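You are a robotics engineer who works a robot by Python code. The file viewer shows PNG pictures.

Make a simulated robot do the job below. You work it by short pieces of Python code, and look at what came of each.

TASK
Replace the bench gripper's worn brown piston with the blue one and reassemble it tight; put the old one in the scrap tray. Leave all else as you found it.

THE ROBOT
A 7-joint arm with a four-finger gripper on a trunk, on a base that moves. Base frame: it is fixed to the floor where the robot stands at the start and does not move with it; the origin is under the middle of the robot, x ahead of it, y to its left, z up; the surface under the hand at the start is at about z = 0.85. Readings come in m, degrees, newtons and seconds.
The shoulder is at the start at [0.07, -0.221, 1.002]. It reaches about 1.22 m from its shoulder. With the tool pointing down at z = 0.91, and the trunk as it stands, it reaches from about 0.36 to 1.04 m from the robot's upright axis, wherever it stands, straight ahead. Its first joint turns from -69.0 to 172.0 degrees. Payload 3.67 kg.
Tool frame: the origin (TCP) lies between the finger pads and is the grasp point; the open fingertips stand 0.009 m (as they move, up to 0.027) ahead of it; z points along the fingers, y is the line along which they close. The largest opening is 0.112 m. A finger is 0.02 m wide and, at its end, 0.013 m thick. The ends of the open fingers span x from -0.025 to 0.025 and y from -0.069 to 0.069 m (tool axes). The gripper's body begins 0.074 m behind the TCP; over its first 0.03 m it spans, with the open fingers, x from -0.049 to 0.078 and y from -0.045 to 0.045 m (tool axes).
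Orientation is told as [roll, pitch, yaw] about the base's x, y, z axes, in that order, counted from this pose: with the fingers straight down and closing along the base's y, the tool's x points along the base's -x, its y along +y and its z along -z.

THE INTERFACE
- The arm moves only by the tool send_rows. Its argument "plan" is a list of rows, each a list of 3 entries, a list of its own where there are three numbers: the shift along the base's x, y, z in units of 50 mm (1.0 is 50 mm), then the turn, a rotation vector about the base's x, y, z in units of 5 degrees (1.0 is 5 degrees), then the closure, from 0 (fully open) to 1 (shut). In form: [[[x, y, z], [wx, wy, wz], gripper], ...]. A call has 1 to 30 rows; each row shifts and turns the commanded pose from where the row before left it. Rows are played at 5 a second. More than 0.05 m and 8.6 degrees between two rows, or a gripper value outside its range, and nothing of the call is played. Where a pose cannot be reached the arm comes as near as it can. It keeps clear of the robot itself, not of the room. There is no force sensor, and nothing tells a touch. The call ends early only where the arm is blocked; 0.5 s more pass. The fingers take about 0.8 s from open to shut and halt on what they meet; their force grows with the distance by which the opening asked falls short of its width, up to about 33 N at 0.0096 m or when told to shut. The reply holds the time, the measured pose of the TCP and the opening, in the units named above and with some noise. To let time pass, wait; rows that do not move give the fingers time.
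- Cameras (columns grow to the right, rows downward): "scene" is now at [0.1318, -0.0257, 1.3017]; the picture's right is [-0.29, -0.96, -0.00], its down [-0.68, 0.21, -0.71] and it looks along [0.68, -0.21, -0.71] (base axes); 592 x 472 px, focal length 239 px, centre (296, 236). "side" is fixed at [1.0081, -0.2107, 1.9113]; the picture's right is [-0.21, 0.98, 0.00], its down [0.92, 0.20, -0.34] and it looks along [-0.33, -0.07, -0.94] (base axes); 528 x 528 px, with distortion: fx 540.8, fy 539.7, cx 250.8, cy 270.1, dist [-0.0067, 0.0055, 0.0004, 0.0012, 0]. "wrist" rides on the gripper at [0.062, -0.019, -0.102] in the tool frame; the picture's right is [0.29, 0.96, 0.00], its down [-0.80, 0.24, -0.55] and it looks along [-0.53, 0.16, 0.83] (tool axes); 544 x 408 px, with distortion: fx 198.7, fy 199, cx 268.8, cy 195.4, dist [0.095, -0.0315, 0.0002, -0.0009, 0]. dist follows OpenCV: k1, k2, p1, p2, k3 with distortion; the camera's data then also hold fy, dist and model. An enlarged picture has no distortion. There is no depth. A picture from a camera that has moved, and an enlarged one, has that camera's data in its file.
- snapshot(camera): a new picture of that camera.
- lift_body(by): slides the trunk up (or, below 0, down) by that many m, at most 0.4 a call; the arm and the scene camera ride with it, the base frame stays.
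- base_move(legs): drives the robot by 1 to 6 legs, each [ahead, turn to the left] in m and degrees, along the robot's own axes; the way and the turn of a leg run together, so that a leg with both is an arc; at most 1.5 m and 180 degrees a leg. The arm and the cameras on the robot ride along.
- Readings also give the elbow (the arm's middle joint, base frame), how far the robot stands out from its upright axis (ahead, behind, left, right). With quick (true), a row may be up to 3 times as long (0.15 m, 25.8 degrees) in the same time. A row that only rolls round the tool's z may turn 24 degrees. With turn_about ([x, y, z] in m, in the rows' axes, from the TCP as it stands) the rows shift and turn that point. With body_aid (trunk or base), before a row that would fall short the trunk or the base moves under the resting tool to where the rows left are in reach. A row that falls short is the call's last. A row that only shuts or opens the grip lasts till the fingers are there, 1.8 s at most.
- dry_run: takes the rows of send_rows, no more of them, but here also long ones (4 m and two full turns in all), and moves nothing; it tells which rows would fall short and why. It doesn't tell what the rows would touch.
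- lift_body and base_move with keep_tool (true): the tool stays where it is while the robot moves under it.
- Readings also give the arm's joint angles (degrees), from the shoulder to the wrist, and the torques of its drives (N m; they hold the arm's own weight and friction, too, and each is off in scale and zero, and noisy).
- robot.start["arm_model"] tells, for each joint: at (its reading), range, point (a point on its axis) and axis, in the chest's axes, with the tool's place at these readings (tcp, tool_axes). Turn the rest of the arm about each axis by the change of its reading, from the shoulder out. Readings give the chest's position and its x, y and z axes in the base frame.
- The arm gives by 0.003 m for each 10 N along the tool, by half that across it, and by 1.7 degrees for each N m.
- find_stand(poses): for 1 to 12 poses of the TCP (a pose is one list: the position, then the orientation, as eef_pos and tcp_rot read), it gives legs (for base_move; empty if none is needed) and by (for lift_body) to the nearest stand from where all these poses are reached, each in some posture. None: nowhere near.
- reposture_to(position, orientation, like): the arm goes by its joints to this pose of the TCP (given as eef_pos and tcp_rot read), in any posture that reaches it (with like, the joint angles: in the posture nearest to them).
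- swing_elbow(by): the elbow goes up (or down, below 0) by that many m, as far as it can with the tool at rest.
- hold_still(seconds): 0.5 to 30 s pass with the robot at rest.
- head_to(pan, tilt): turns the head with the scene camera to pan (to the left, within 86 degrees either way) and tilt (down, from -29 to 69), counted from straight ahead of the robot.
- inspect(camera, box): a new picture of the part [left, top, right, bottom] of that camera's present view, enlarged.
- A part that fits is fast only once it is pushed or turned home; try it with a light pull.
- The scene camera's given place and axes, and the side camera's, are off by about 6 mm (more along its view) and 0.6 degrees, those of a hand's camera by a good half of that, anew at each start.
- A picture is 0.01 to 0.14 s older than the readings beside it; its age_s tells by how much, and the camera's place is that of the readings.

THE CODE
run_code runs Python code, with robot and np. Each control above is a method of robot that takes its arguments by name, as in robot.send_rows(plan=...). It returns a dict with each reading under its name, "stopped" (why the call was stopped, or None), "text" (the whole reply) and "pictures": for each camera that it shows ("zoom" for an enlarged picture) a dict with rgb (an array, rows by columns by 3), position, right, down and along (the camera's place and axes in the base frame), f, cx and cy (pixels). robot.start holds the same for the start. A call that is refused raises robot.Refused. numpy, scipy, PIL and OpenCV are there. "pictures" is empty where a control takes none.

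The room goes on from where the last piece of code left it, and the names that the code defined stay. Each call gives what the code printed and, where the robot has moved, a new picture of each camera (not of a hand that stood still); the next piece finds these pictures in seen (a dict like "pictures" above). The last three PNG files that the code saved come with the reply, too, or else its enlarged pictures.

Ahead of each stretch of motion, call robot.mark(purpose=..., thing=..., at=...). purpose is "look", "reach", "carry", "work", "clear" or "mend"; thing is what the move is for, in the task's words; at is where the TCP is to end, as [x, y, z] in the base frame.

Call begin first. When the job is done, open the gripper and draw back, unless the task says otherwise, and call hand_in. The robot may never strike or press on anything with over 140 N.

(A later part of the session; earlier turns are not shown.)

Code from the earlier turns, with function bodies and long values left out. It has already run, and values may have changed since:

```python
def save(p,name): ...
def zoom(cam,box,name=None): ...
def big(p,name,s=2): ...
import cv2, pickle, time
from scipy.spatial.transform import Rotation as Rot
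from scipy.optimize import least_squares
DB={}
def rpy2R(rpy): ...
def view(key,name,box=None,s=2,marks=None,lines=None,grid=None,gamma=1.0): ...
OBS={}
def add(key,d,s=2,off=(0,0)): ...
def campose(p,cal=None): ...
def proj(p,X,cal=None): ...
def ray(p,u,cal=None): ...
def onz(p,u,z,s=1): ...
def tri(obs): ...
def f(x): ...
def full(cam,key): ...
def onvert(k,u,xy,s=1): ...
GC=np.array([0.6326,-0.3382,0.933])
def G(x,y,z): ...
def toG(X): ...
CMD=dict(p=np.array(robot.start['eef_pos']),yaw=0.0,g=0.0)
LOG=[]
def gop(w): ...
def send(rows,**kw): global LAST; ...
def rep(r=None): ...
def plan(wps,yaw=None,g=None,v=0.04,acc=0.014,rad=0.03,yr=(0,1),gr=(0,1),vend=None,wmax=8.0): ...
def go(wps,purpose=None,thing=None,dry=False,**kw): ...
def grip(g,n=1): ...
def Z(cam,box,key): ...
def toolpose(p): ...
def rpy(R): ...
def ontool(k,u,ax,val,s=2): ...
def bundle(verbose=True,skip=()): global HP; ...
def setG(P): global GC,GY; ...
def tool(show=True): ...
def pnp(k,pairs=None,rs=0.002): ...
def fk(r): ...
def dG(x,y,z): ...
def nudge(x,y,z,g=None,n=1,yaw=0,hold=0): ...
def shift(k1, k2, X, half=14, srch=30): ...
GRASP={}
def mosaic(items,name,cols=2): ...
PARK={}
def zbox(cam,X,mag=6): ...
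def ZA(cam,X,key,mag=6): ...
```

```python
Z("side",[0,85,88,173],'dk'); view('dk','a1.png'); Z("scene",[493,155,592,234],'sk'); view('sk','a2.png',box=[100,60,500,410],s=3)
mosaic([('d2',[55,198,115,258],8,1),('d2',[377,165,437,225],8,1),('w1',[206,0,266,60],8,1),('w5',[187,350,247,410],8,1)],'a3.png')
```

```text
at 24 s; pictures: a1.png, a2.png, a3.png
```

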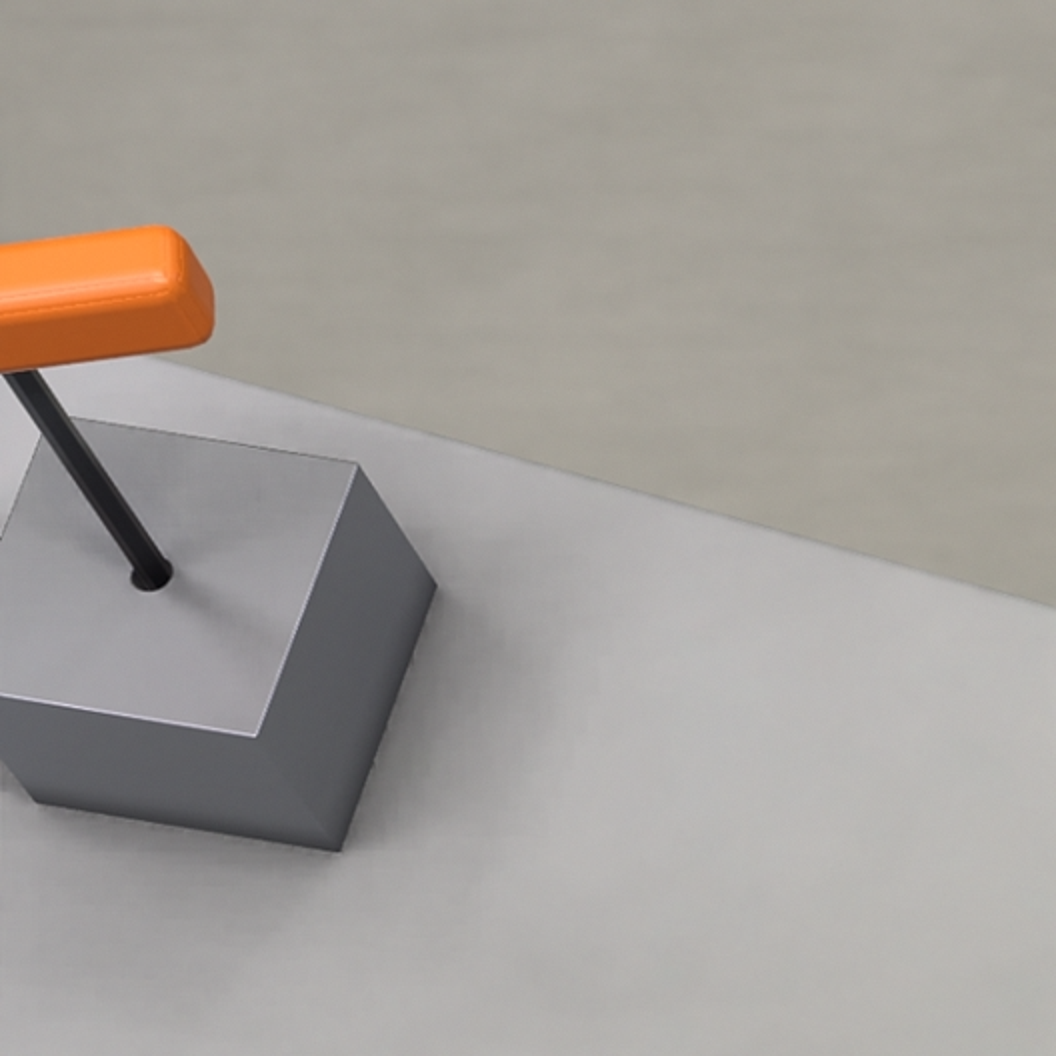

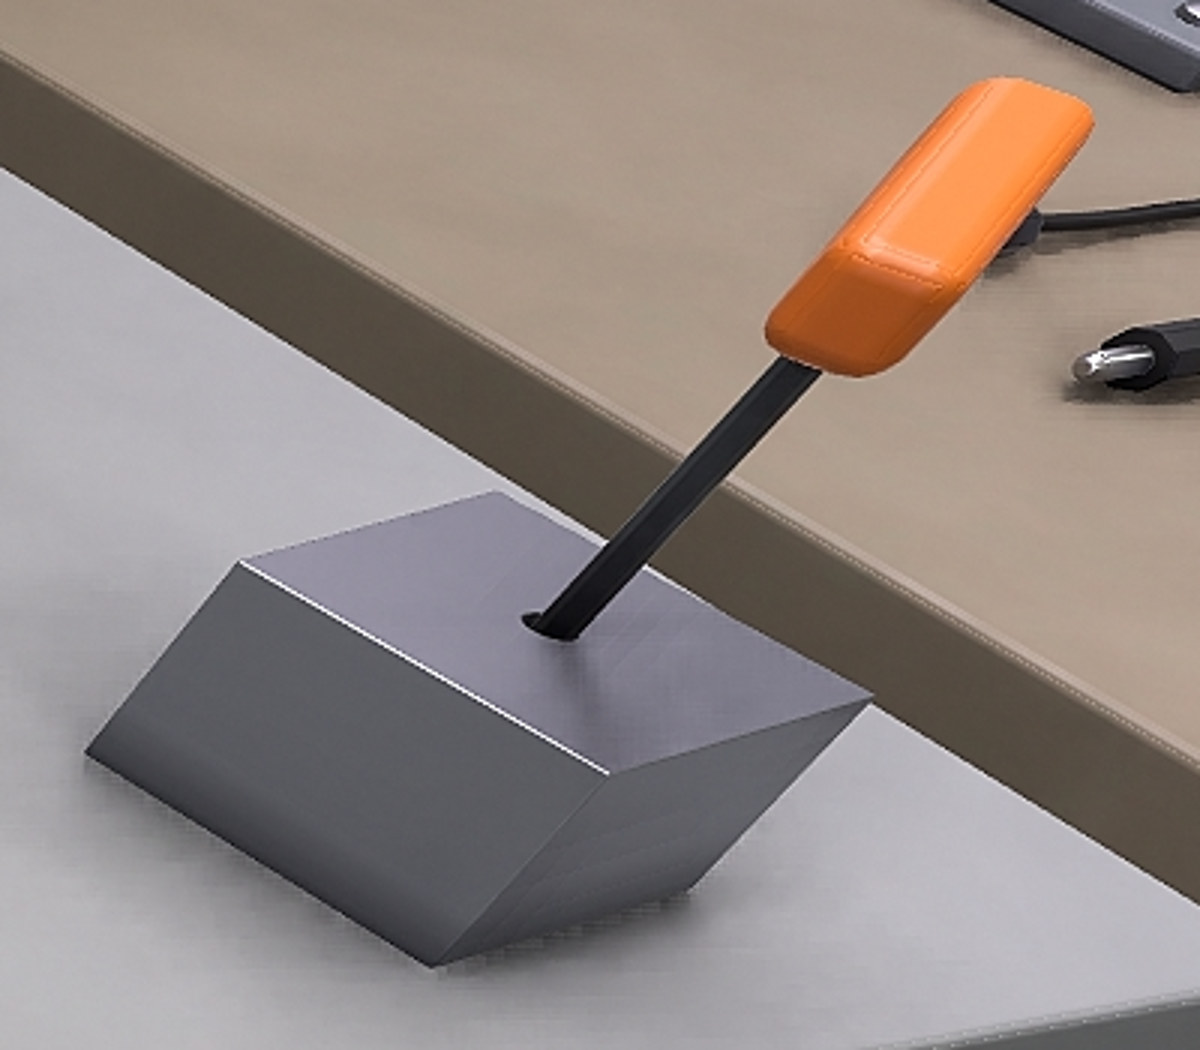

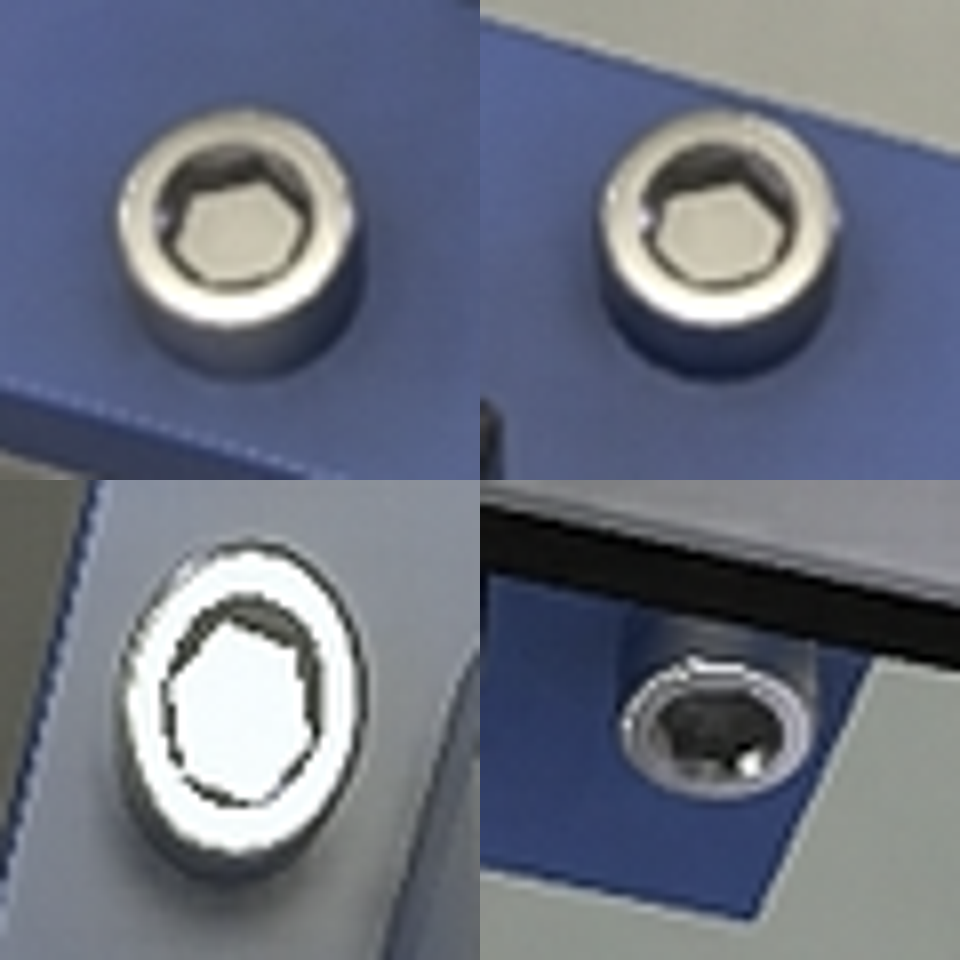

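```python
add('sk',dict(kFL=(609,773),kBL=(239,561),kbFL=(433,967),kbBL=(86,752),khole=(551,626)),s=3,off=(100,60))
add('dk',dict(kFL=(358,464),kBL=(257,737),kbFL=(437,585),kbBL=(341,852),khole=(152,578)))
for n in ['kFL','kBL','kbFL','kbBL','khole']:
    X=tri([(k,OBS[(k,n)]) for k in('sk','dk')]); print(n,X,proj('sk',X)-OBS[('sk',n)],proj('dk',X)-OBS[('dk',n)])
KH=X
sk=lambda u:np.array(u)/3+(100,60)
e1=tri([('sk',sk((905,257))),('dk',np.array((168,255))/2)]); print('handle end',e1)
for u in [(869,245),(940,268),(1003,80),(1072,98)]: print(onz('sk',sk(u),e1[2]))
for u in [(160,228),(160,275),(0,248),(0,296)]: print(onz('dk',u,e1[2],2))
# shaft line from two planes
def plane(k,u1,u2):
    o,d1=ray(k,u1);_,d2=ray(k,u2);n=np.cross(d1,d2);return n/np.linalg.norm(n),o
n1,o1=plane('sk',sk((560,624)),sk((797,368))); n2,o2=plane('dk',np.array((152,572))/2,np.array((22,378))/2)
d=np.cross(n1,n2); d/=d[2]; print('shaft dir',d)
for z in (KH[2],e1[2]): print(np.linalg.solve(np.array([n1,n2,[0,0,1]]),[n1@o1,n2@o2,z]))
for k,off,us,z in [('d2',(55,198),[(245,178),(186,198),(172,250),(298,218),(280,272)],0.003),('d2',(377,165),[(248,180),(185,192),(168,247),(301,222),(283,272)],0.003)]:
    V=np.array([toG(onz(k,np.array(u)/8+off,GC[2]+z)) for u in us]); print(np.round(V,1))
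```

```text
kFL [ 0.4227 -0.8339  0.8894] [-0.9203  0.1858] [-0.4601 -0.7664]
kBL [ 0.4822 -0.8318  0.8896] [-1.1106  0.2574] [-0.6557 -1.0096]
kbFL [ 0.4226 -0.834   0.8499] [-0.7223  0.1302] [-0.3802 -0.6095]
kbBL [ 0.4822 -0.8317  0.8502] [-1.0086  0.2112] [-0.6214 -0.9243]
khole [ 0.4538 -0.863   0.8892] [-1.876  0.413] [-1.0126 -1.6356]
handle end [ 0.4375 -0.8294  0.9731]
[ 0.4415 -0.8288  0.9731]
[ 0.4339 -0.8321  0.9731]
[ 0.4692 -0.8969  0.9731]
[ 0.4622 -0.9011  0.9731]
[ 0.433  -0.8323  0.9731]
[ 0.4422 -0.8289  0.9731]
[ 0.4428 -0.8578  0.9731]
[ 0.4521 -0.8542  0.9731]
shaft dir [-0.028   0.0036  1.    ]
[ 0.4527 -0.8633  0.8892]
[ 0.4504 -0.863   0.9731]
[[ 18.3 -49.1   3. ]
 [ 19.8 -51.1   3. ]
 [ 22.1 -50.9   3. ]
 [ 19.3 -46.5   3. ]
 [ 21.7 -46.4   3. ]]
[[-24.   47.6   3. ]
 [-22.8  45.3   3. ]
 [-20.3  45.4   3. ]
 [-22.9  50.3   3. ]
 [-20.6  50.2   3. ]]
at 24 s; pictures: none, as the robot has not moved
```

```python
PARK['jawL']=G(190,370,-41.0)
robot.mark(purpose='clear',thing='left jaw',at=list(map(float,G(190,370,45))))
grip(gop(46))
KP=np.array([0.4515,-0.864,0.0])
wp=[G(190,370,60),G(40,100,105),KP+[0,0,1.03],KP+[0,0,1.012]]
go(wp,yaw=-68.3,yr=(0.2,0.9),rad=0.04,v=0.045,dry=True)
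go(wp,'reach','hex key',yaw=-68.3,yr=(0.2,0.9),rad=0.04,v=0.045); tool()
Z("wrist",[190,30,390,230],'wk1'); view('wk1','a1.png',s=2,gamma=0.8)
Z("side",[0,60,88,148],'dk1'); view('dk1','a2.png')
```

```text
t 24.8 stop None | cmdG [190. 370. -42.] yaw -95.0 | measG [192.7 370.8 -40.6] [0.1, -0.1, -95.1] open 0.0457
   q [135.2, -13.1, 10.2, 76.1, 2.2, -57.6, 110.3] tau [44.47, 11.63, -1.2, -14.55, -0.03, -0.1, -0.04] chest z 1.0008
27 every row is in reach
t 30.7 stop None | cmdG [-137.  -541.6   83.5] yaw -68.3 | measG [-134.9 -541.4   81.7] [-0.2, 0.1, -68.4] open 0.0457
   q [157.7, 24.5, -58.4, 85.6, 7.7, -62.8, 3.6] tau [21.55, -33.97, -3.29, -14.44, -0.03, 0.02, -0.05] chest z 1.0022
   tool G [-135.84 -543.28   83.97] rpy [ -0.22   0.17 -68.49]  minus cmd [ 1.12 -1.69  0.44]
at 31 s; pictures: scene, wrist, side, a1.png, a2.png
```

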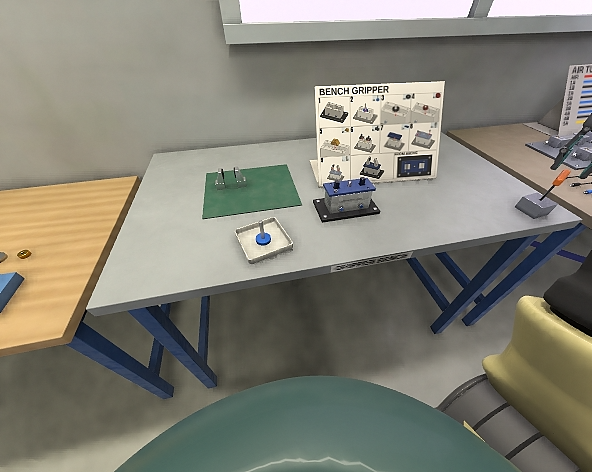

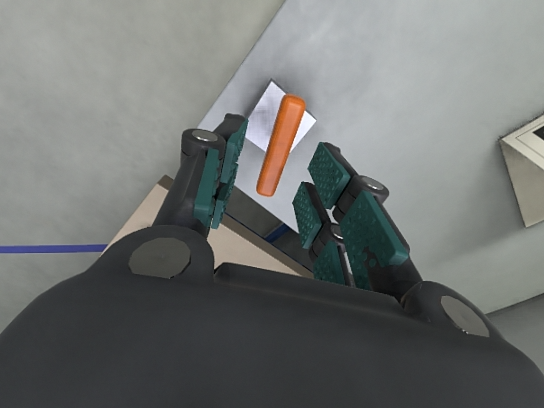

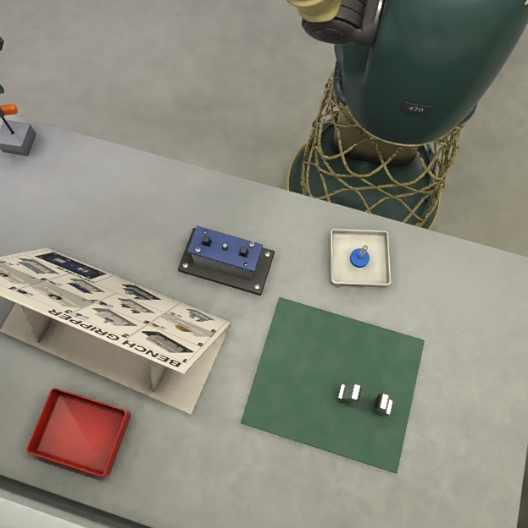

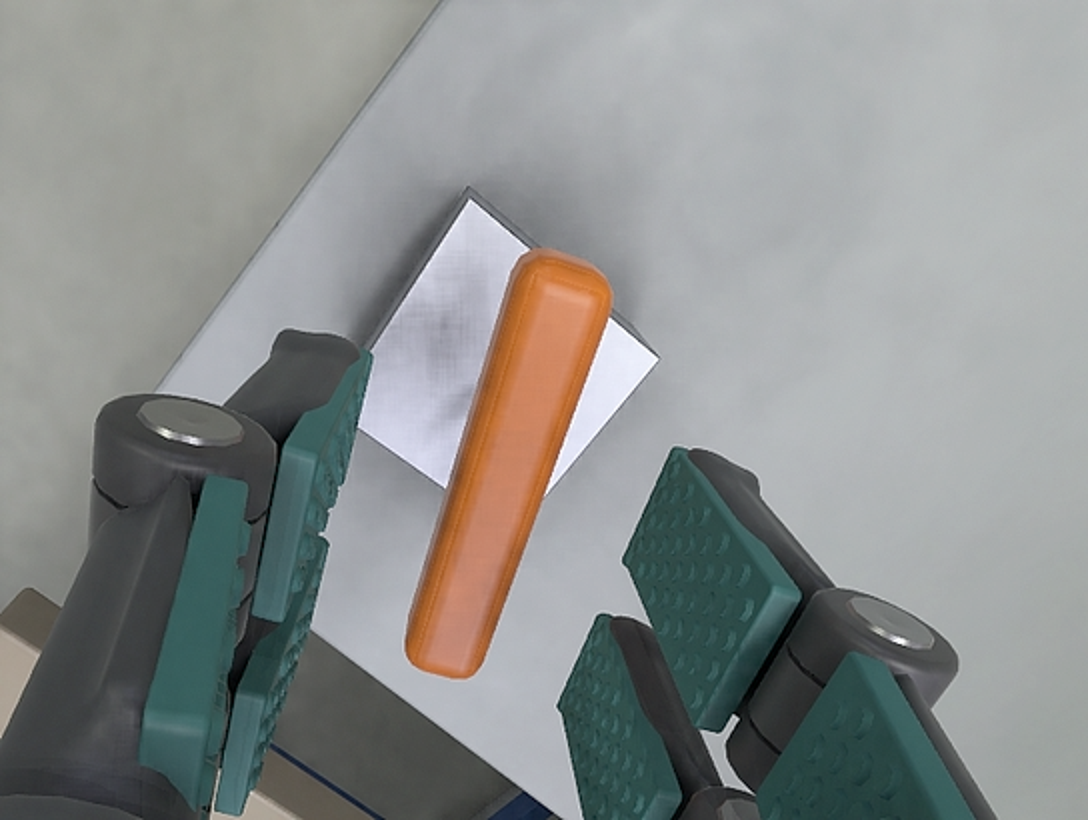

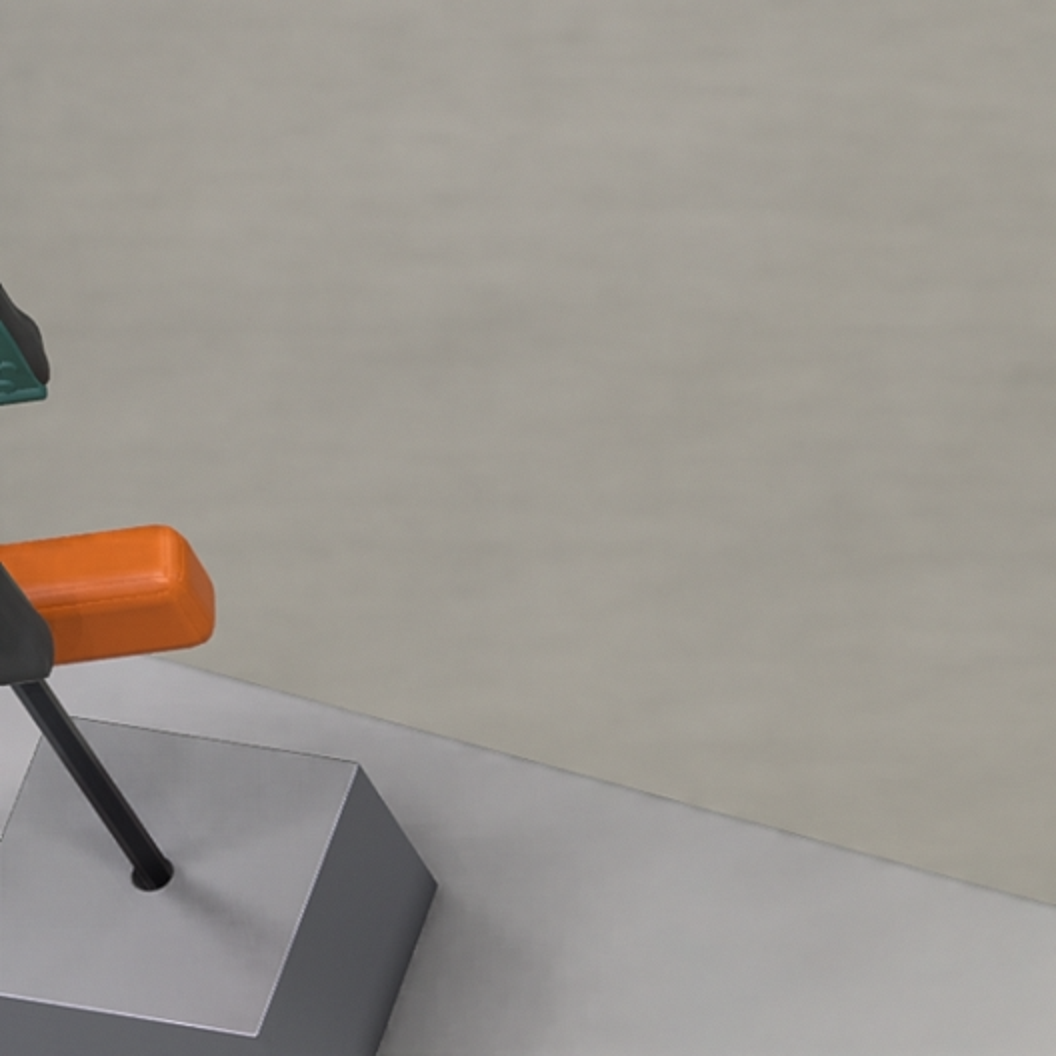

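```python
def orange_pts(k,n=80,excl=None):
    a=np.asarray(DB[k]['rgb']).astype(float); m=((a[...,0]-a[...,2])>60)&((a[...,0]-a[...,1])>30)
    big_=cv2.resize(((a[...,0]-a[...,2])).astype(np.float32),None,fx=4,fy=4,interpolation=cv2.INTER_CUBIC)
    m4=cv2.resize(cv2.dilate(m.astype(np.uint8),np.ones((3,3))),None,fx=4,fy=4,interpolation=cv2.INTER_NEAREST)
    mm=((big_>62)&(m4>0)).astype(np.uint8)
    c=max(cv2.findContours(mm,cv2.RETR_EXTERNAL,cv2.CHAIN_APPROX_NONE)[0],key=len)[:,0,:]; c=(c+0.5)/4
    c=c[c[:,0]>3]; return c[np.linspace(0,len(c)-1,n).astype(int)]
def raybox(o,D,h):
    t0=-(D@o); ts=t0[:,None]+np.linspace(-0.06,0.06,241)[None]
    Q=o[None,None]+D[:,None]*ts[...,None]; q=np.abs(Q)-h
    sd=np.linalg.norm(np.maximum(q,0),axis=-1)+np.minimum(q.max(-1),0); return sd.min(1)
RK={k:orange_pts(k) for k in ['sk','dk','wk1']}
RAYS={k:(ray(k,RK[k][0])[0],np.array([ray(k,u)[1] for u in RK[k]])) for k in RK}
def f(x):
    R=Rot.from_euler('xyz',x[3:6]).as_matrix(); r=[]
    for k in RAYS:
        o,D=RAYS[k]; c=x[:3]+(x[10:13] if k=='wk1' else x[13:16] if k=='dk' else 0)
        r+=list((raybox((o-c)@R,D@R,x[6:9]/2-x[9])-x[9])/0.0002)
    return np.r_[r,x[10:13]/0.002,x[13:16]/0.0007]
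s=least_squares(f,np.r_[0.4515,-0.864,0.964,0,0,np.radians(112),0.08,0.016,0.018,0.004,np.zeros(6)],x_scale=0.001,loss='soft_l1')
x=s.x; print(x[:3],np.degrees(x[3:6]),x[6:10]*1000,x[10:]*1000,np.sqrt(np.mean(s.fun**2)))
o,Rt=toolpose('wk1'); RKey=Rot.from_euler('xyz',x[3:6]).as_matrix()
print('handle in tool',(x[:3]+x[10:13]-o)@Rt*1000,'tip(105)',(x[:3]+x[10:13]-0.105*RKey[:,2]-o)@Rt*1000,'yaw in tool',np.degrees(np.arctan2(*(RKey[:,0]@Rt)[[1,0]])))
print('block',ontool('wk1',(470,198),2,1012-889.4),ontool('wk1',(659,358),2,1012-889.4))
print(np.round((np.array([0.4227,-0.8339,0.8894])-o)@Rt*1000,1),np.round((np.array([0.4822,-0.8318,0.8896])-o)@Rt*1000,1),np.round((KH-o)@Rt*1000,1))
print('tips',ontool('wk1',(373,351),2,25.5),ontool('wk1',(676,446),2,25.5))
```

```text
[ 0.4511 -0.8644  0.9647] [ -3.5601   0.2771 111.9269] [79.2141 15.7908 19.3838  4.7878] [ 3.9248  2.256  -3.6244  0.3371  0.2855 -0.2731] 0.5636208978378537
handle in tool [ 2.279   3.8642 51.3452] tip(105) [  1.5043  10.7836 156.1141] yaw in tool -0.4130079345073029
block [ 40.8924 -12.798  122.6   ] [ 20.7989  43.2945 122.6   ]
[ 40.2 -15.5 123.2] [ 20.3  40.6 122.8] [  1.7   2.7 123.2]
tips [ 25.3758 -23.2826  25.5   ] [25.1343 23.5957 25.5   ]
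at 31 s; pictures: none, as the robot has not moved
```

```python
def f2(x):
    R=Rot.from_euler('xyz',x[3:6]).as_matrix()
    return np.r_[f(x),(R[:2,2]-[-0.026,0.002])/0.002,x[12]/0.0004]
s=least_squares(f2,x,x_scale=0.001,loss='soft_l1'); x=s.x; print(x[:3],np.degrees(x[3:6]),x[6:10]*1000,x[10:]*1000,np.sqrt(np.mean(s.fun**2)))
RKey=Rot.from_euler('xyz',x[3:6]).as_matrix()
print('handle in tool',(x[:3]+x[10:13]-o)@Rt*1000,'tip(105)',(x[:3]+x[10:13]-0.105*RKey[:,2]-o)@Rt*1000,'yaw in tool',np.degrees(np.arctan2(*(RKey[:,0]@Rt)[[1,0]])))
print(o,CMD['p'],Rt)
```

```text
[ 0.4513 -0.8649  0.9645] [ -2.6921   0.2745 111.9194] [79.2849 15.797  19.4364  4.7999] [ 3.7807  2.685  -3.6616  0.0726  0.6714 -0.1916] 1.1490776113436791
handle in tool [ 2.1919  3.8918 51.5872] tip(105) [  1.4091   9.2231 156.4488] yaw in tool -0.4055226731618889
[ 0.4525 -0.8658  1.0124] [ 0.4515 -0.864   1.012 ] [[-0.3667  0.9303 -0.0046]
 [ 0.9303  0.3667  0.0014]
 [ 0.003  -0.0038 -1.    ]]
at 31 s; pictures: none, as the robot has not moved
```

```python
tgt=CMD['p']+Rt@np.array([0.0024,0.0042,0]); tgt[2]=0.981
go([tgt],'reach','hex key',yaw=-68.2,g=gop(30),v=0.015,acc=0.007); tool()
Z("wrist",[190,30,390,260],'wk2'); view('wk2','a1.png',s=2,gamma=0.8)
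Z("side",[0,75,88,163],'dk2'); view('dk2','a2.png'); Z("scene",[493,145,592,224],'sk2'); view('sk2','a3.png',gamma=0.8)
```

```text
t 32.4 stop None | cmdG [-134.3 -537.6   52.5] yaw -68.2 | measG [-131.8 -537.7   53.4] [0.2, 0.0, -68.4] open 0.0301
   q [157.0, 25.3, -57.5, 87.6, 8.2, -59.6, 3.6] tau [22.23, -34.17, -2.91, -14.31, 0.07, 0.05, -0.04] chest z 1.0022
   tool G [-132.46 -537.55   52.92] rpy [  0.29   0.1  -68.49]  minus cmd [1.82 0.02 0.39]
at 32 s; pictures: scene, wrist, side, a1.png, a2.png, a3.png
```

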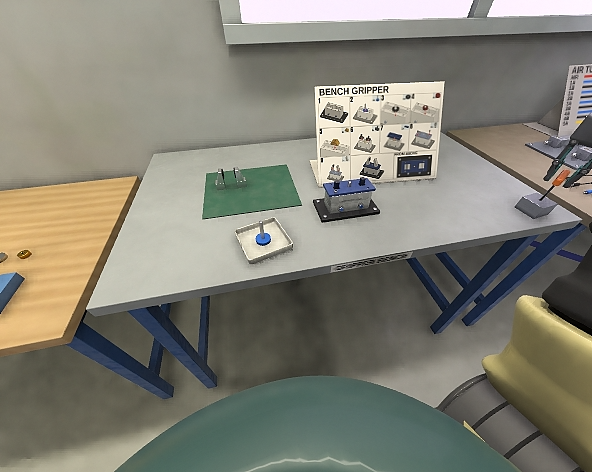

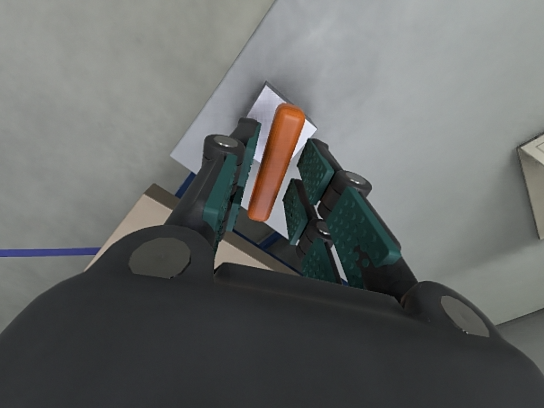

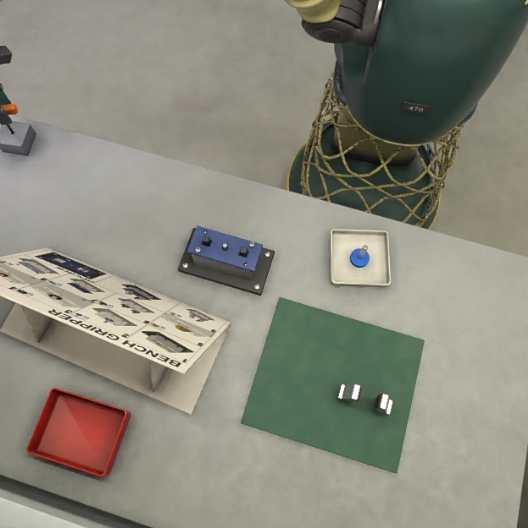

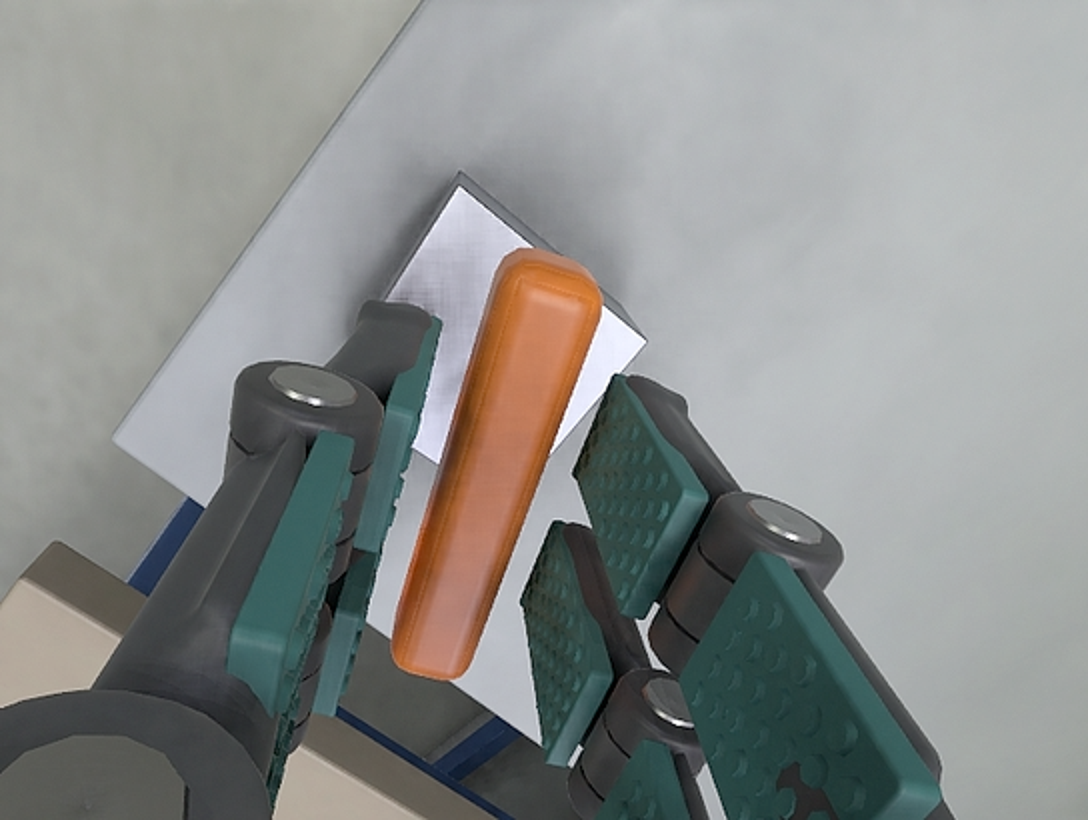

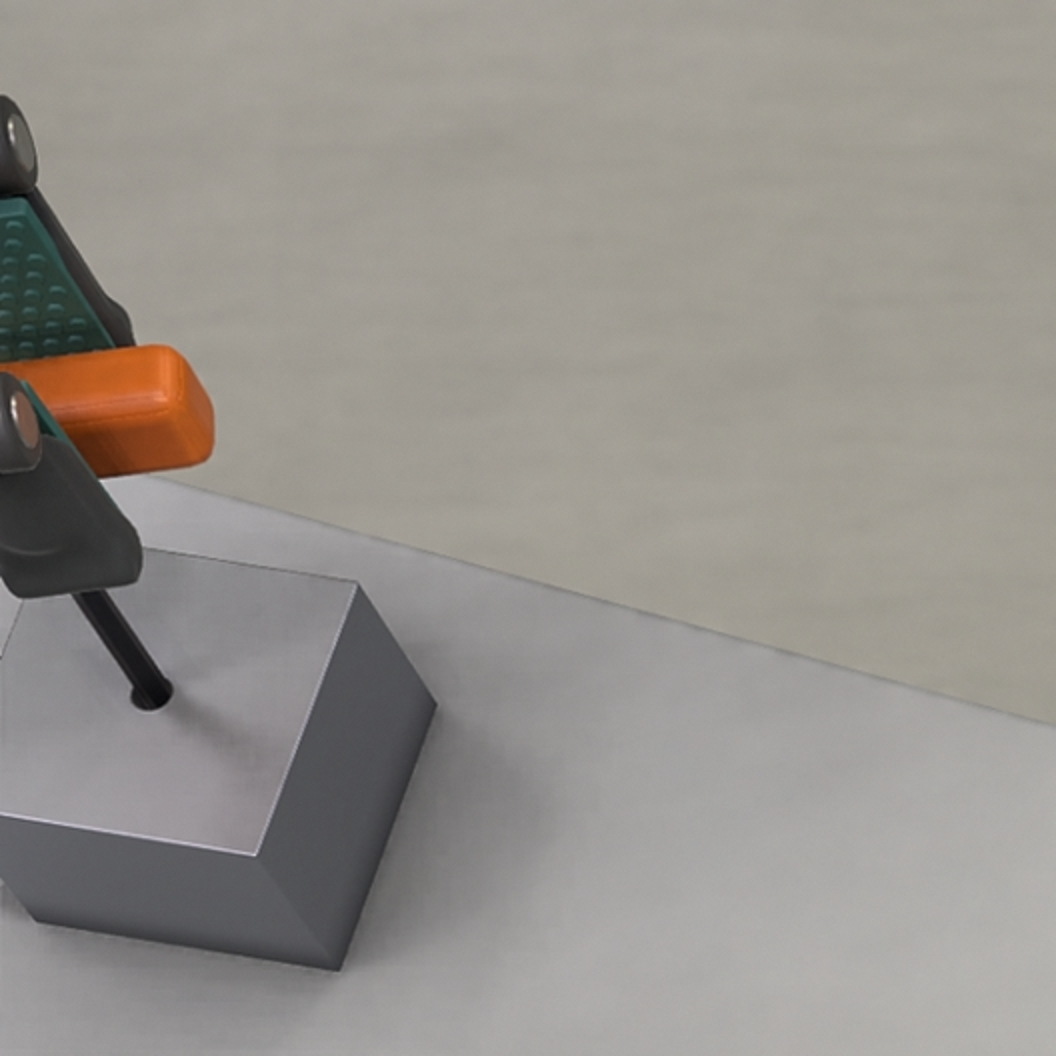

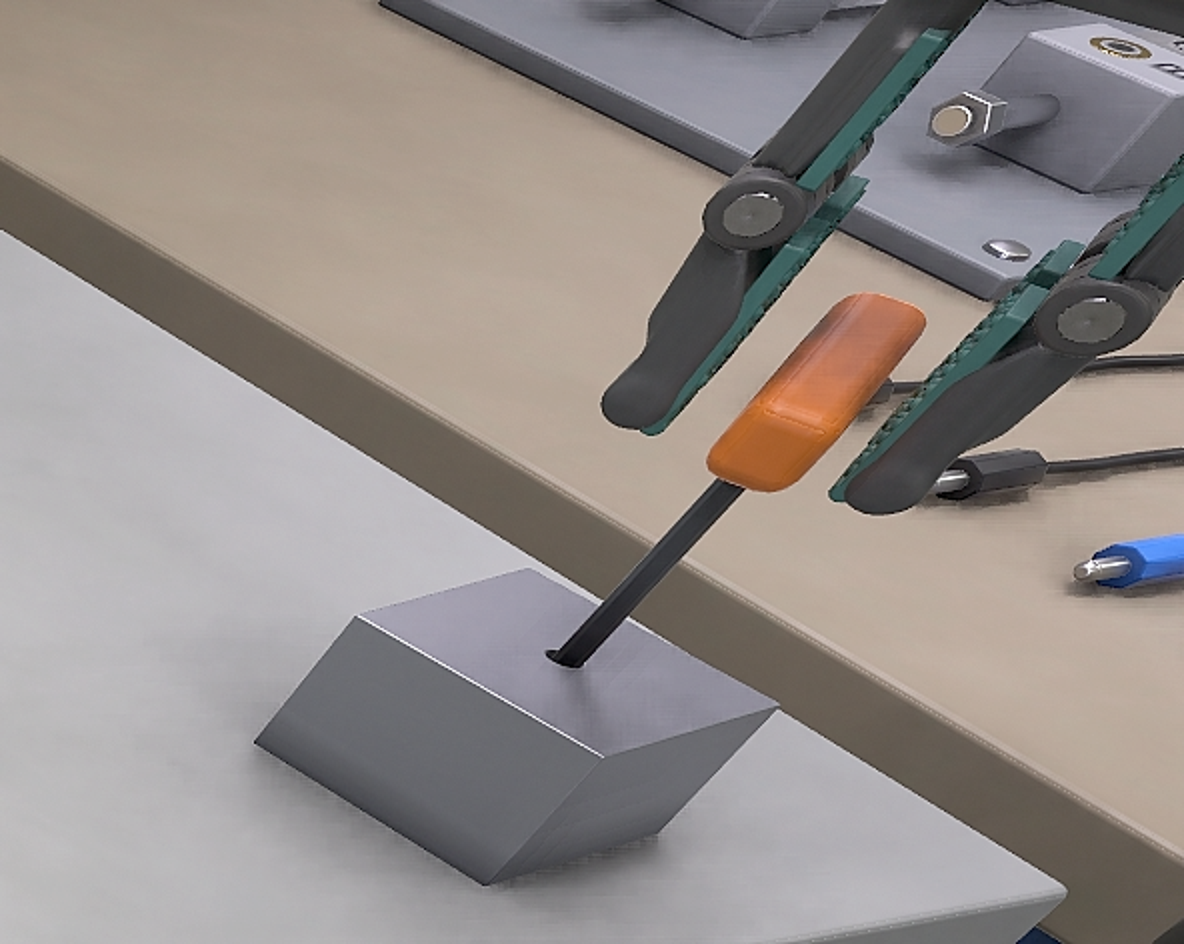

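```python
def rays_tool(k,U):
    o,Rt=toolpose(k); c=(ray(k,U[0])[0]-o)@Rt; return c,np.array([ray(k,u)[1]@Rt for u in U])
RK['wk2']=orange_pts('wk2')
R1=rays_tool('wk1',RK['wk1']); R2=rays_tool('wk2',RK['wk2'])
def fh(x):
    R=Rot.from_euler('xyz',x[3:6]).as_matrix(); r=[]
    for (o_,D),c in [(R2,x[:3]),(R1,x[:3]+x[10:13])]:
        r+=list((raybox((o_-c)@R,D@R,x[6:9]/2-x[9])-x[9])/0.0001)
    return np.r_[r,(x[10:13]-[0.0024,0.0042,0.031])/[0.0007,0.0007,0.0003],(x[6:10]-[0.0795,0.016,0.0197,0.0048])/0.0005,(x[3]+0.03)/0.01,x[4]/0.01]
s=least_squares(fh,np.r_[0,0,0.018,0,0,0,0.08,0.016,0.02,0.0048,0.0024,0.0042,0.031],x_scale=0.001); y=s.x
print(y[:3]*1000,np.degrees(y[3:6]),y[6:]*1000,np.sqrt(np.mean(s.fun**2)))
for z in (91.6,94): print('block',ontool('wk2',(459,185),2,z),ontool('wk2',(646,342),2,z))
print('tips',ontool('wk2',(443,319),2,26.7),ontool('wk2',(617,374),2,26.7),ontool('wk2',(572,472),2,26.7),ontool('wk2',(557,520),2,26.7),ontool('wk2',(521,602),2,26.7))
```

```text
[ 3.451  -1.8137 11.5998] [-2.0361  0.4614 -0.3536] [75.1553 14.6452 16.2212  4.4805  1.8247  4.2526 30.098 ] 3.446064500046951
block [ 39.0603 -17.5179  91.6   ] [18.7045 38.3054 91.6   ]
block [ 38.849 -17.494  94.   ] [18.2379 39.0296 94.    ]
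tips [ 25.0806 -15.2185  26.7   ] [24.8485 16.1672 26.7   ] [ 5.2671 15.367  26.7   ] [-5.1212 16.2408 26.7   ] [-25.6071  15.8289  26.7   ]
at 32 s; pictures: none, as the robot has not moved
```

```python
grip(1.0)
GRASP['key']=(CMD['p'].copy(),CMD['yaw'])
Z("wrist",[190,30,390,260],'wk3'); Z("side",[0,75,88,163],'dk3'); Z("scene",[493,145,592,224],'sk3')
go([CMD['p']+[0,0,0.05]],'carry','hex key out of its stand',v=0.012,acc=0.005); tool()
Z("wrist",[235,90,335,190],'wk4'); view('wk4','a1.png',s=2,gamma=0.8)
Z("side",[0,75,88,163],'dk4'); view('dk4','a2.png'); Z("scene",[493,135,592,214],'sk4'); view('sk4','a3.png',gamma=0.8)
```

```text
t 32.9 stop None | cmdG [-134.3 -537.6   52.5] yaw -68.2 | measG [-131.7 -538.2   53. ] [0.2, 0.1, -67.9] open 0.0159
   q [157.0, 25.4, -57.4, 87.4, 8.0, -59.7, 3.2] tau [22.23, -33.96, -2.91, -14.05, -0.04, 0.05, 0.0] chest z 1.0021
t 34.6 stop None | cmdG [-134.3 -537.6  102.5] yaw -68.2 | measG [-131.6 -537.3  103.5] [0.2, 0.1, -68.0] open 0.0159
   q [158.6, 23.5, -58.4, 84.9, 7.6, -64.6, 3.6] tau [21.6, -33.84, -2.9, -15.32, -0.06, -0.04, -0.01] chest z 1.0021
   tool G [-132.57 -538.02  104.2 ] rpy [  0.18   0.08 -68.02]  minus cmd [ 1.72 -0.46  1.67]
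at 35 s; pictures: scene, wrist, side, a1.png, a2.png, a3.png
```

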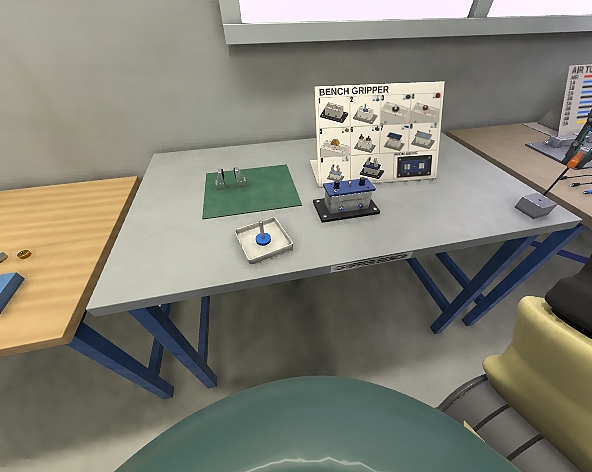

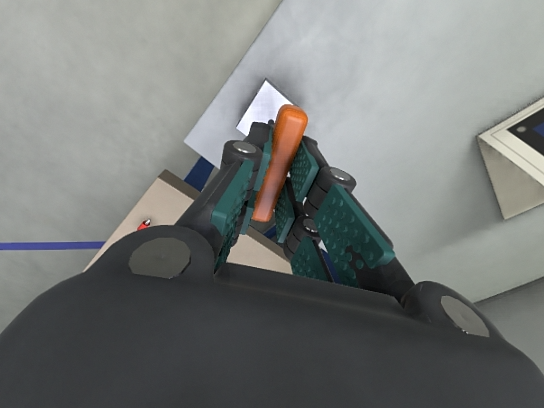

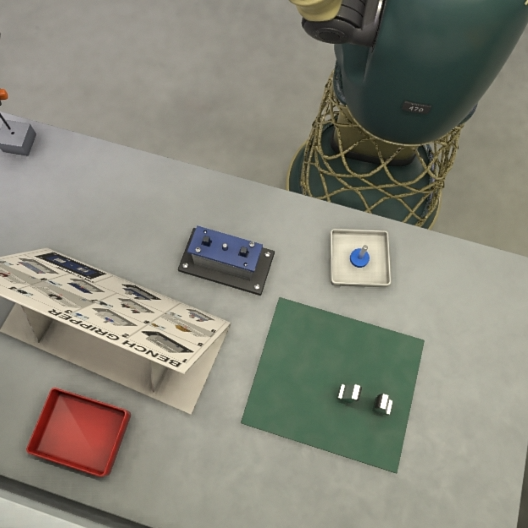

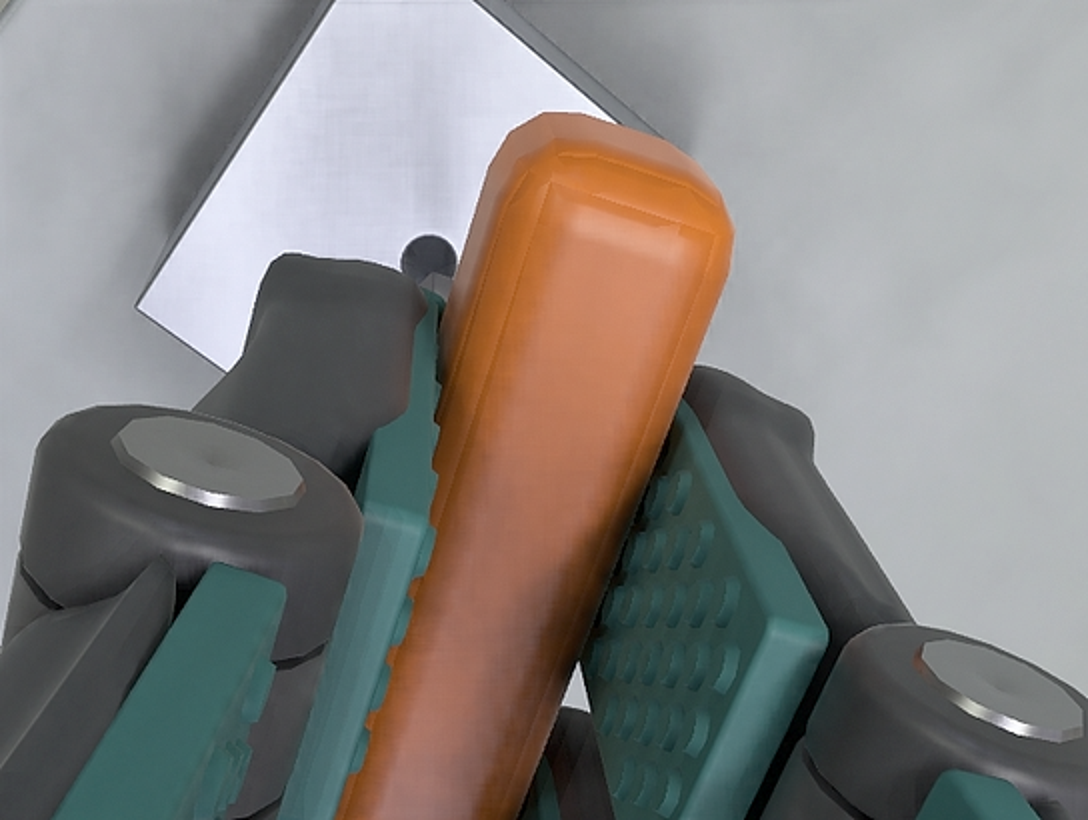

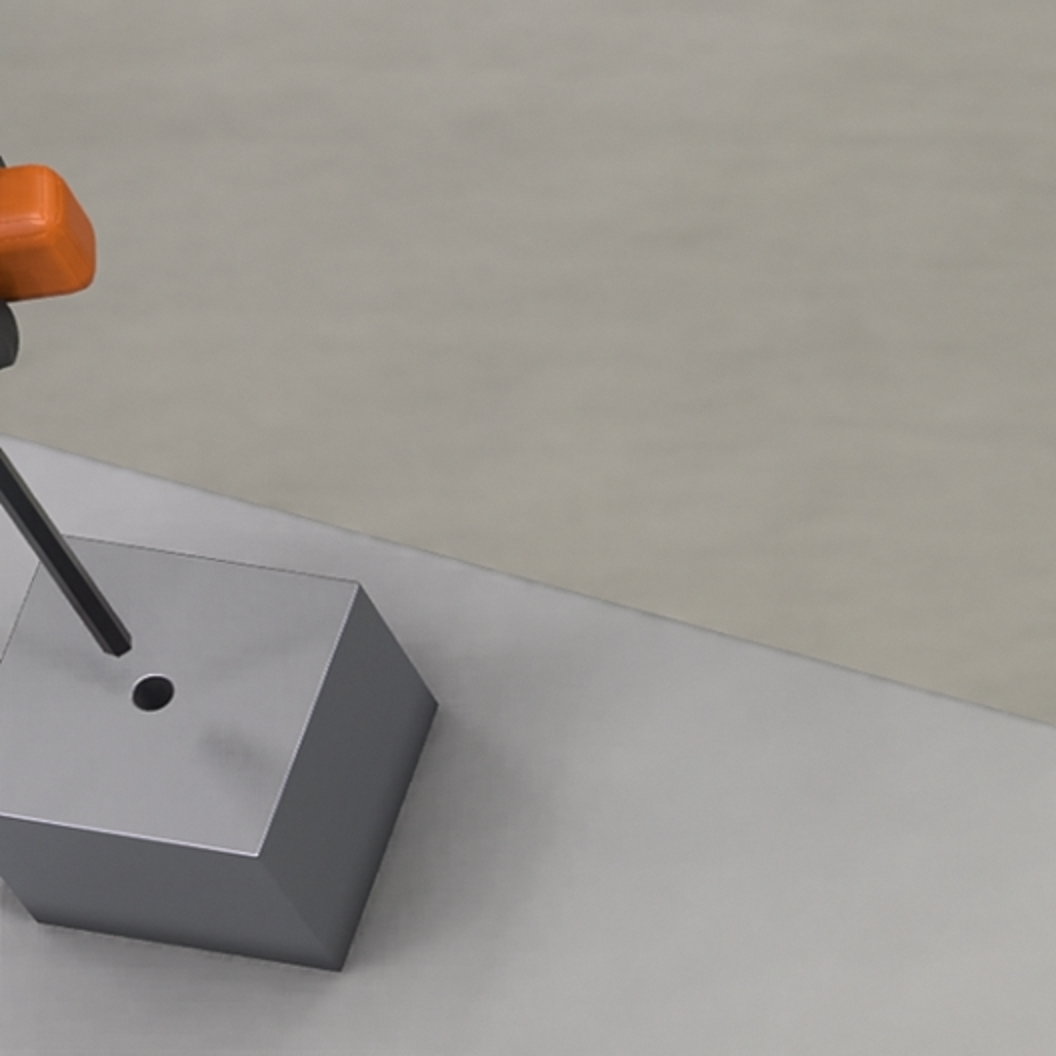

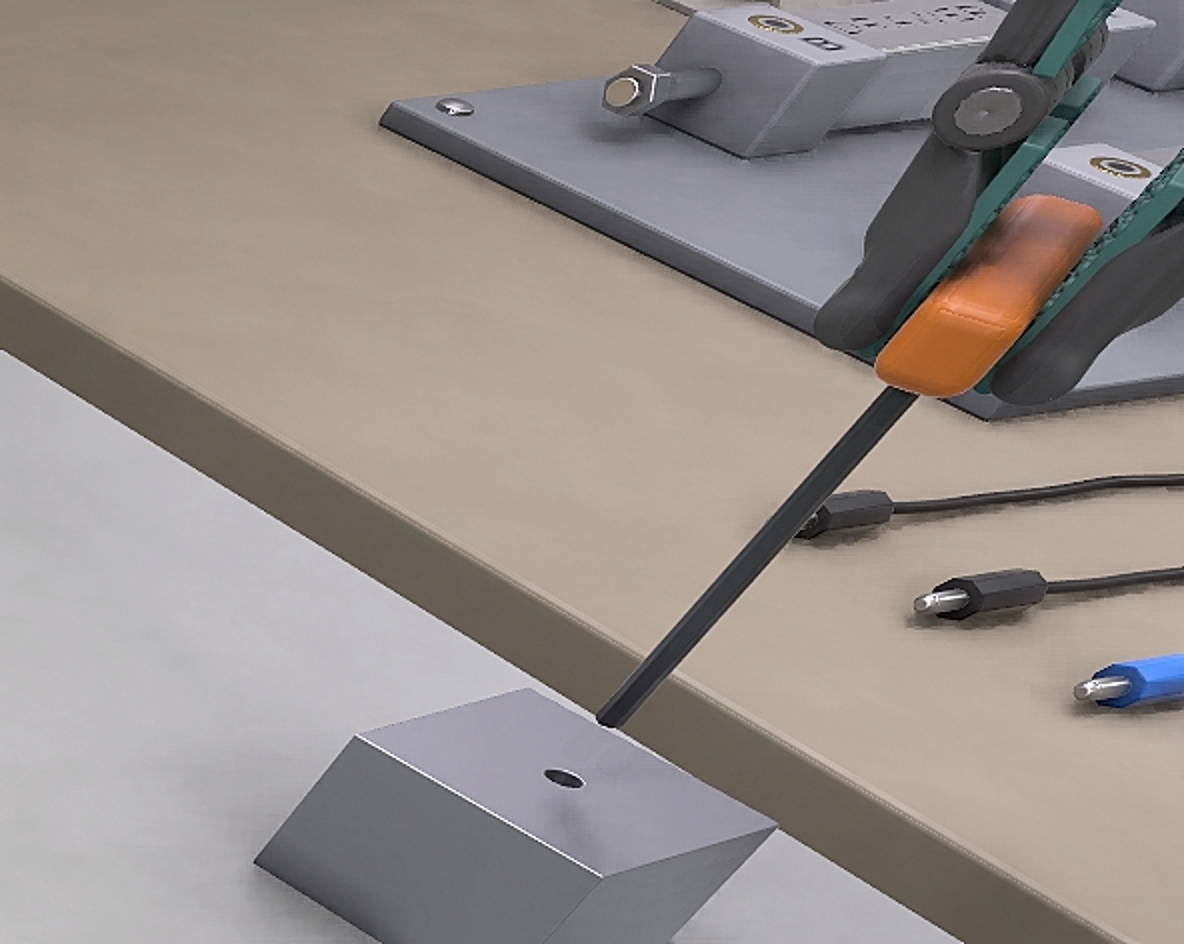

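```python
Z("wrist",[258,112,286,133],'wk5')
mosaic([('dk4',[35,300,95,360],8,0.6),('sk4',[265,340,325,400],8,0.6),('wk4',[185,105,245,165],8,0.7),('wk5',[92,24,452,384],480/360,0.7)],'a1.png')
print(DB['wk5']['f'])
```

```text
2845.0
at 35 s; pictures: a1.png
```

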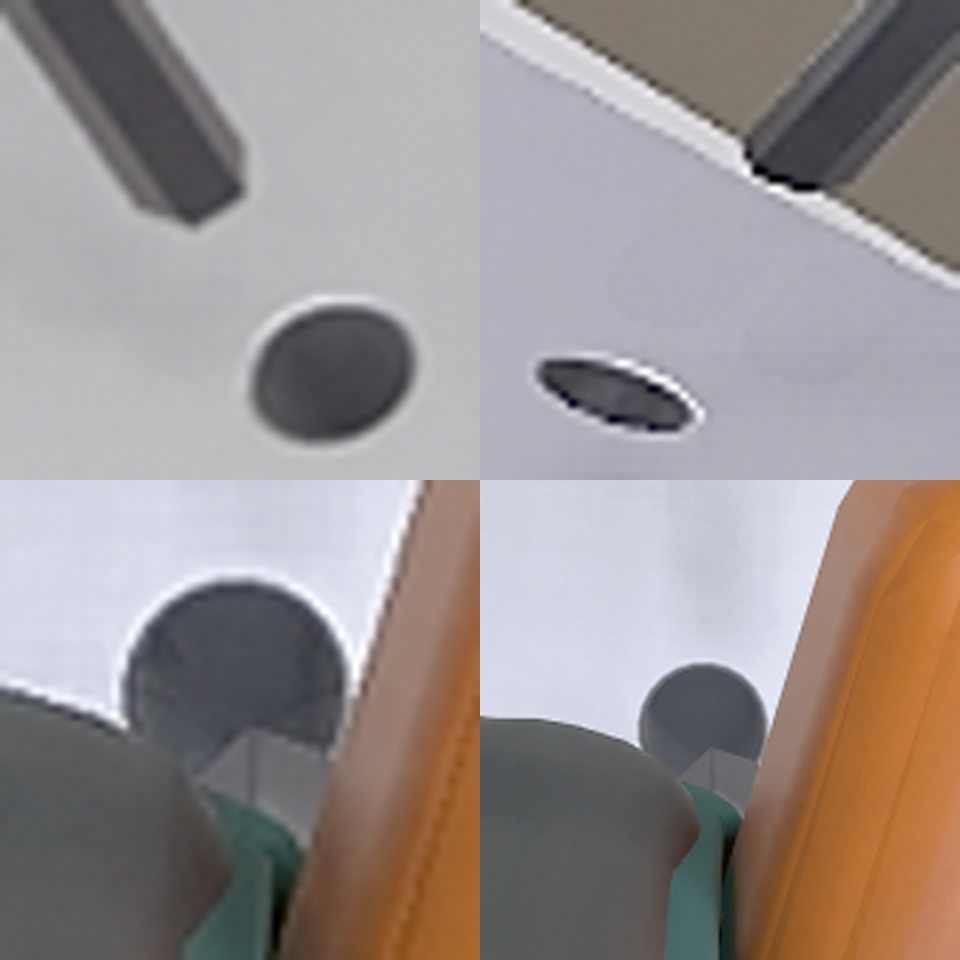

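```python
tipX=tri([('dk4',np.array((189.5,178.5))/8+(35,300)),('sk4',np.array((315,165))/8+(265,340))])
holeX=tri([('dk4',np.array((334,373))/8+(35,300)),('sk4',np.array((137,396))/8+(265,340))])
print(tipX,holeX,(tipX-holeX)*1000, 'tip below tcp',CMD['p'][2]-tipX[2])
V=[onz('dk4',np.array(u)/8+(35,300),tipX[2]) for u in [(132,207),(194,228),(245,195),(247,150)]]
print([np.round(np.degrees(np.arctan2((v-tipX)[1],(v-tipX)[0])),1) for v in V],[np.round(np.linalg.norm(v-tipX)*1000,2) for v in V])
zt_=127
a_=ontool('wk4',np.array((253,250))/8+(185,105),2,zt_,1); b_=ontool('wk4',np.array((335,282))/8+(185,105),2,zt_,1); c_=ontool('wk4',np.array((193,302))/8+(185,105),2,zt_,1); print(a_,b_,c_)
print('hole in tool',ontool('wk4',np.array((236,213))/8+(185,105),2,141.7,1))
def dr(p,yaw,extra=[]):
    d=(np.array(p)-CMD['p'])/0.05
    return robot.dry_run(plan=[[list(map(float,d)),[0,0,float((yaw-CMD['yaw'])/5)],1.0]]+extra)['text']
for sp in [(21.1,-48.1),(-21.1,48.1)]:
    for y0,dy in [(-95,240),(-95,280),(-95,-60),(-95,-100),(-95,-130)]:
        print(sp,y0,y0+dy,dr(G(*sp,140),y0,[[[0,0,0],[0,0,dy/5],1.0]]))
```

```text
[ 0.4541 -0.8619  0.9061] [ 0.4534 -0.8625  0.8896] [ 0.7031  0.5741 16.5465] tip below tcp 0.12489213213155081
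[np.float64(-38.6), np.float64(27.2), np.float64(80.1), np.float64(128.0)] [np.float64(2.84), np.float64(3.01), np.float64(3.06), np.float64(2.86)]
[  2.8103  -1.0688 127.    ] [  2.6073   1.8296 127.    ] [  0.6413  -2.4802 127.    ]
hole in tool [  0.399   -0.8183 141.7   ]
(21.1, -48.1) -95 145 every row is in reach
(21.1, -48.1) -95 185 every row is in reach
(21.1, -48.1) -95 -155 every row is in reach
(21.1, -48.1) -95 -195 every row is in reach
(21.1, -48.1) -95 -225 would fall short: row 2 (row 2: the arm would meet the robot's body; short by 0.0 m and 13.0 degrees; another posture of the arm reaches the last pose; with body_aid the robot looks for a place from which the rows are in reach)
(-21.1, 48.1) -95 145 every row is in reach
(-21.1, 48.1) -95 185 would fall short: row 2 (row 2: joint 1, 7 at its end (1 is at the shoulder); short by 0.002 m and 20.0 degrees; another posture of the arm reaches the last pose; with body_aid the robot looks for a place from which the rows are in reach)
(-21.1, 48.1) -95 -155 every row is in reach
(-21.1, 48.1) -95 -195 every row is in reach
(-21.1, 48.1) -95 -225 would fall short: row 2 (row 2: the arm would meet the robot's body; short by 0.0 m and 25.0 degrees; another posture of the arm reaches the last pose; with body_aid the robot looks for a place from which the rows are in reach)
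at 35 s; pictures: scene, wrist, side
```

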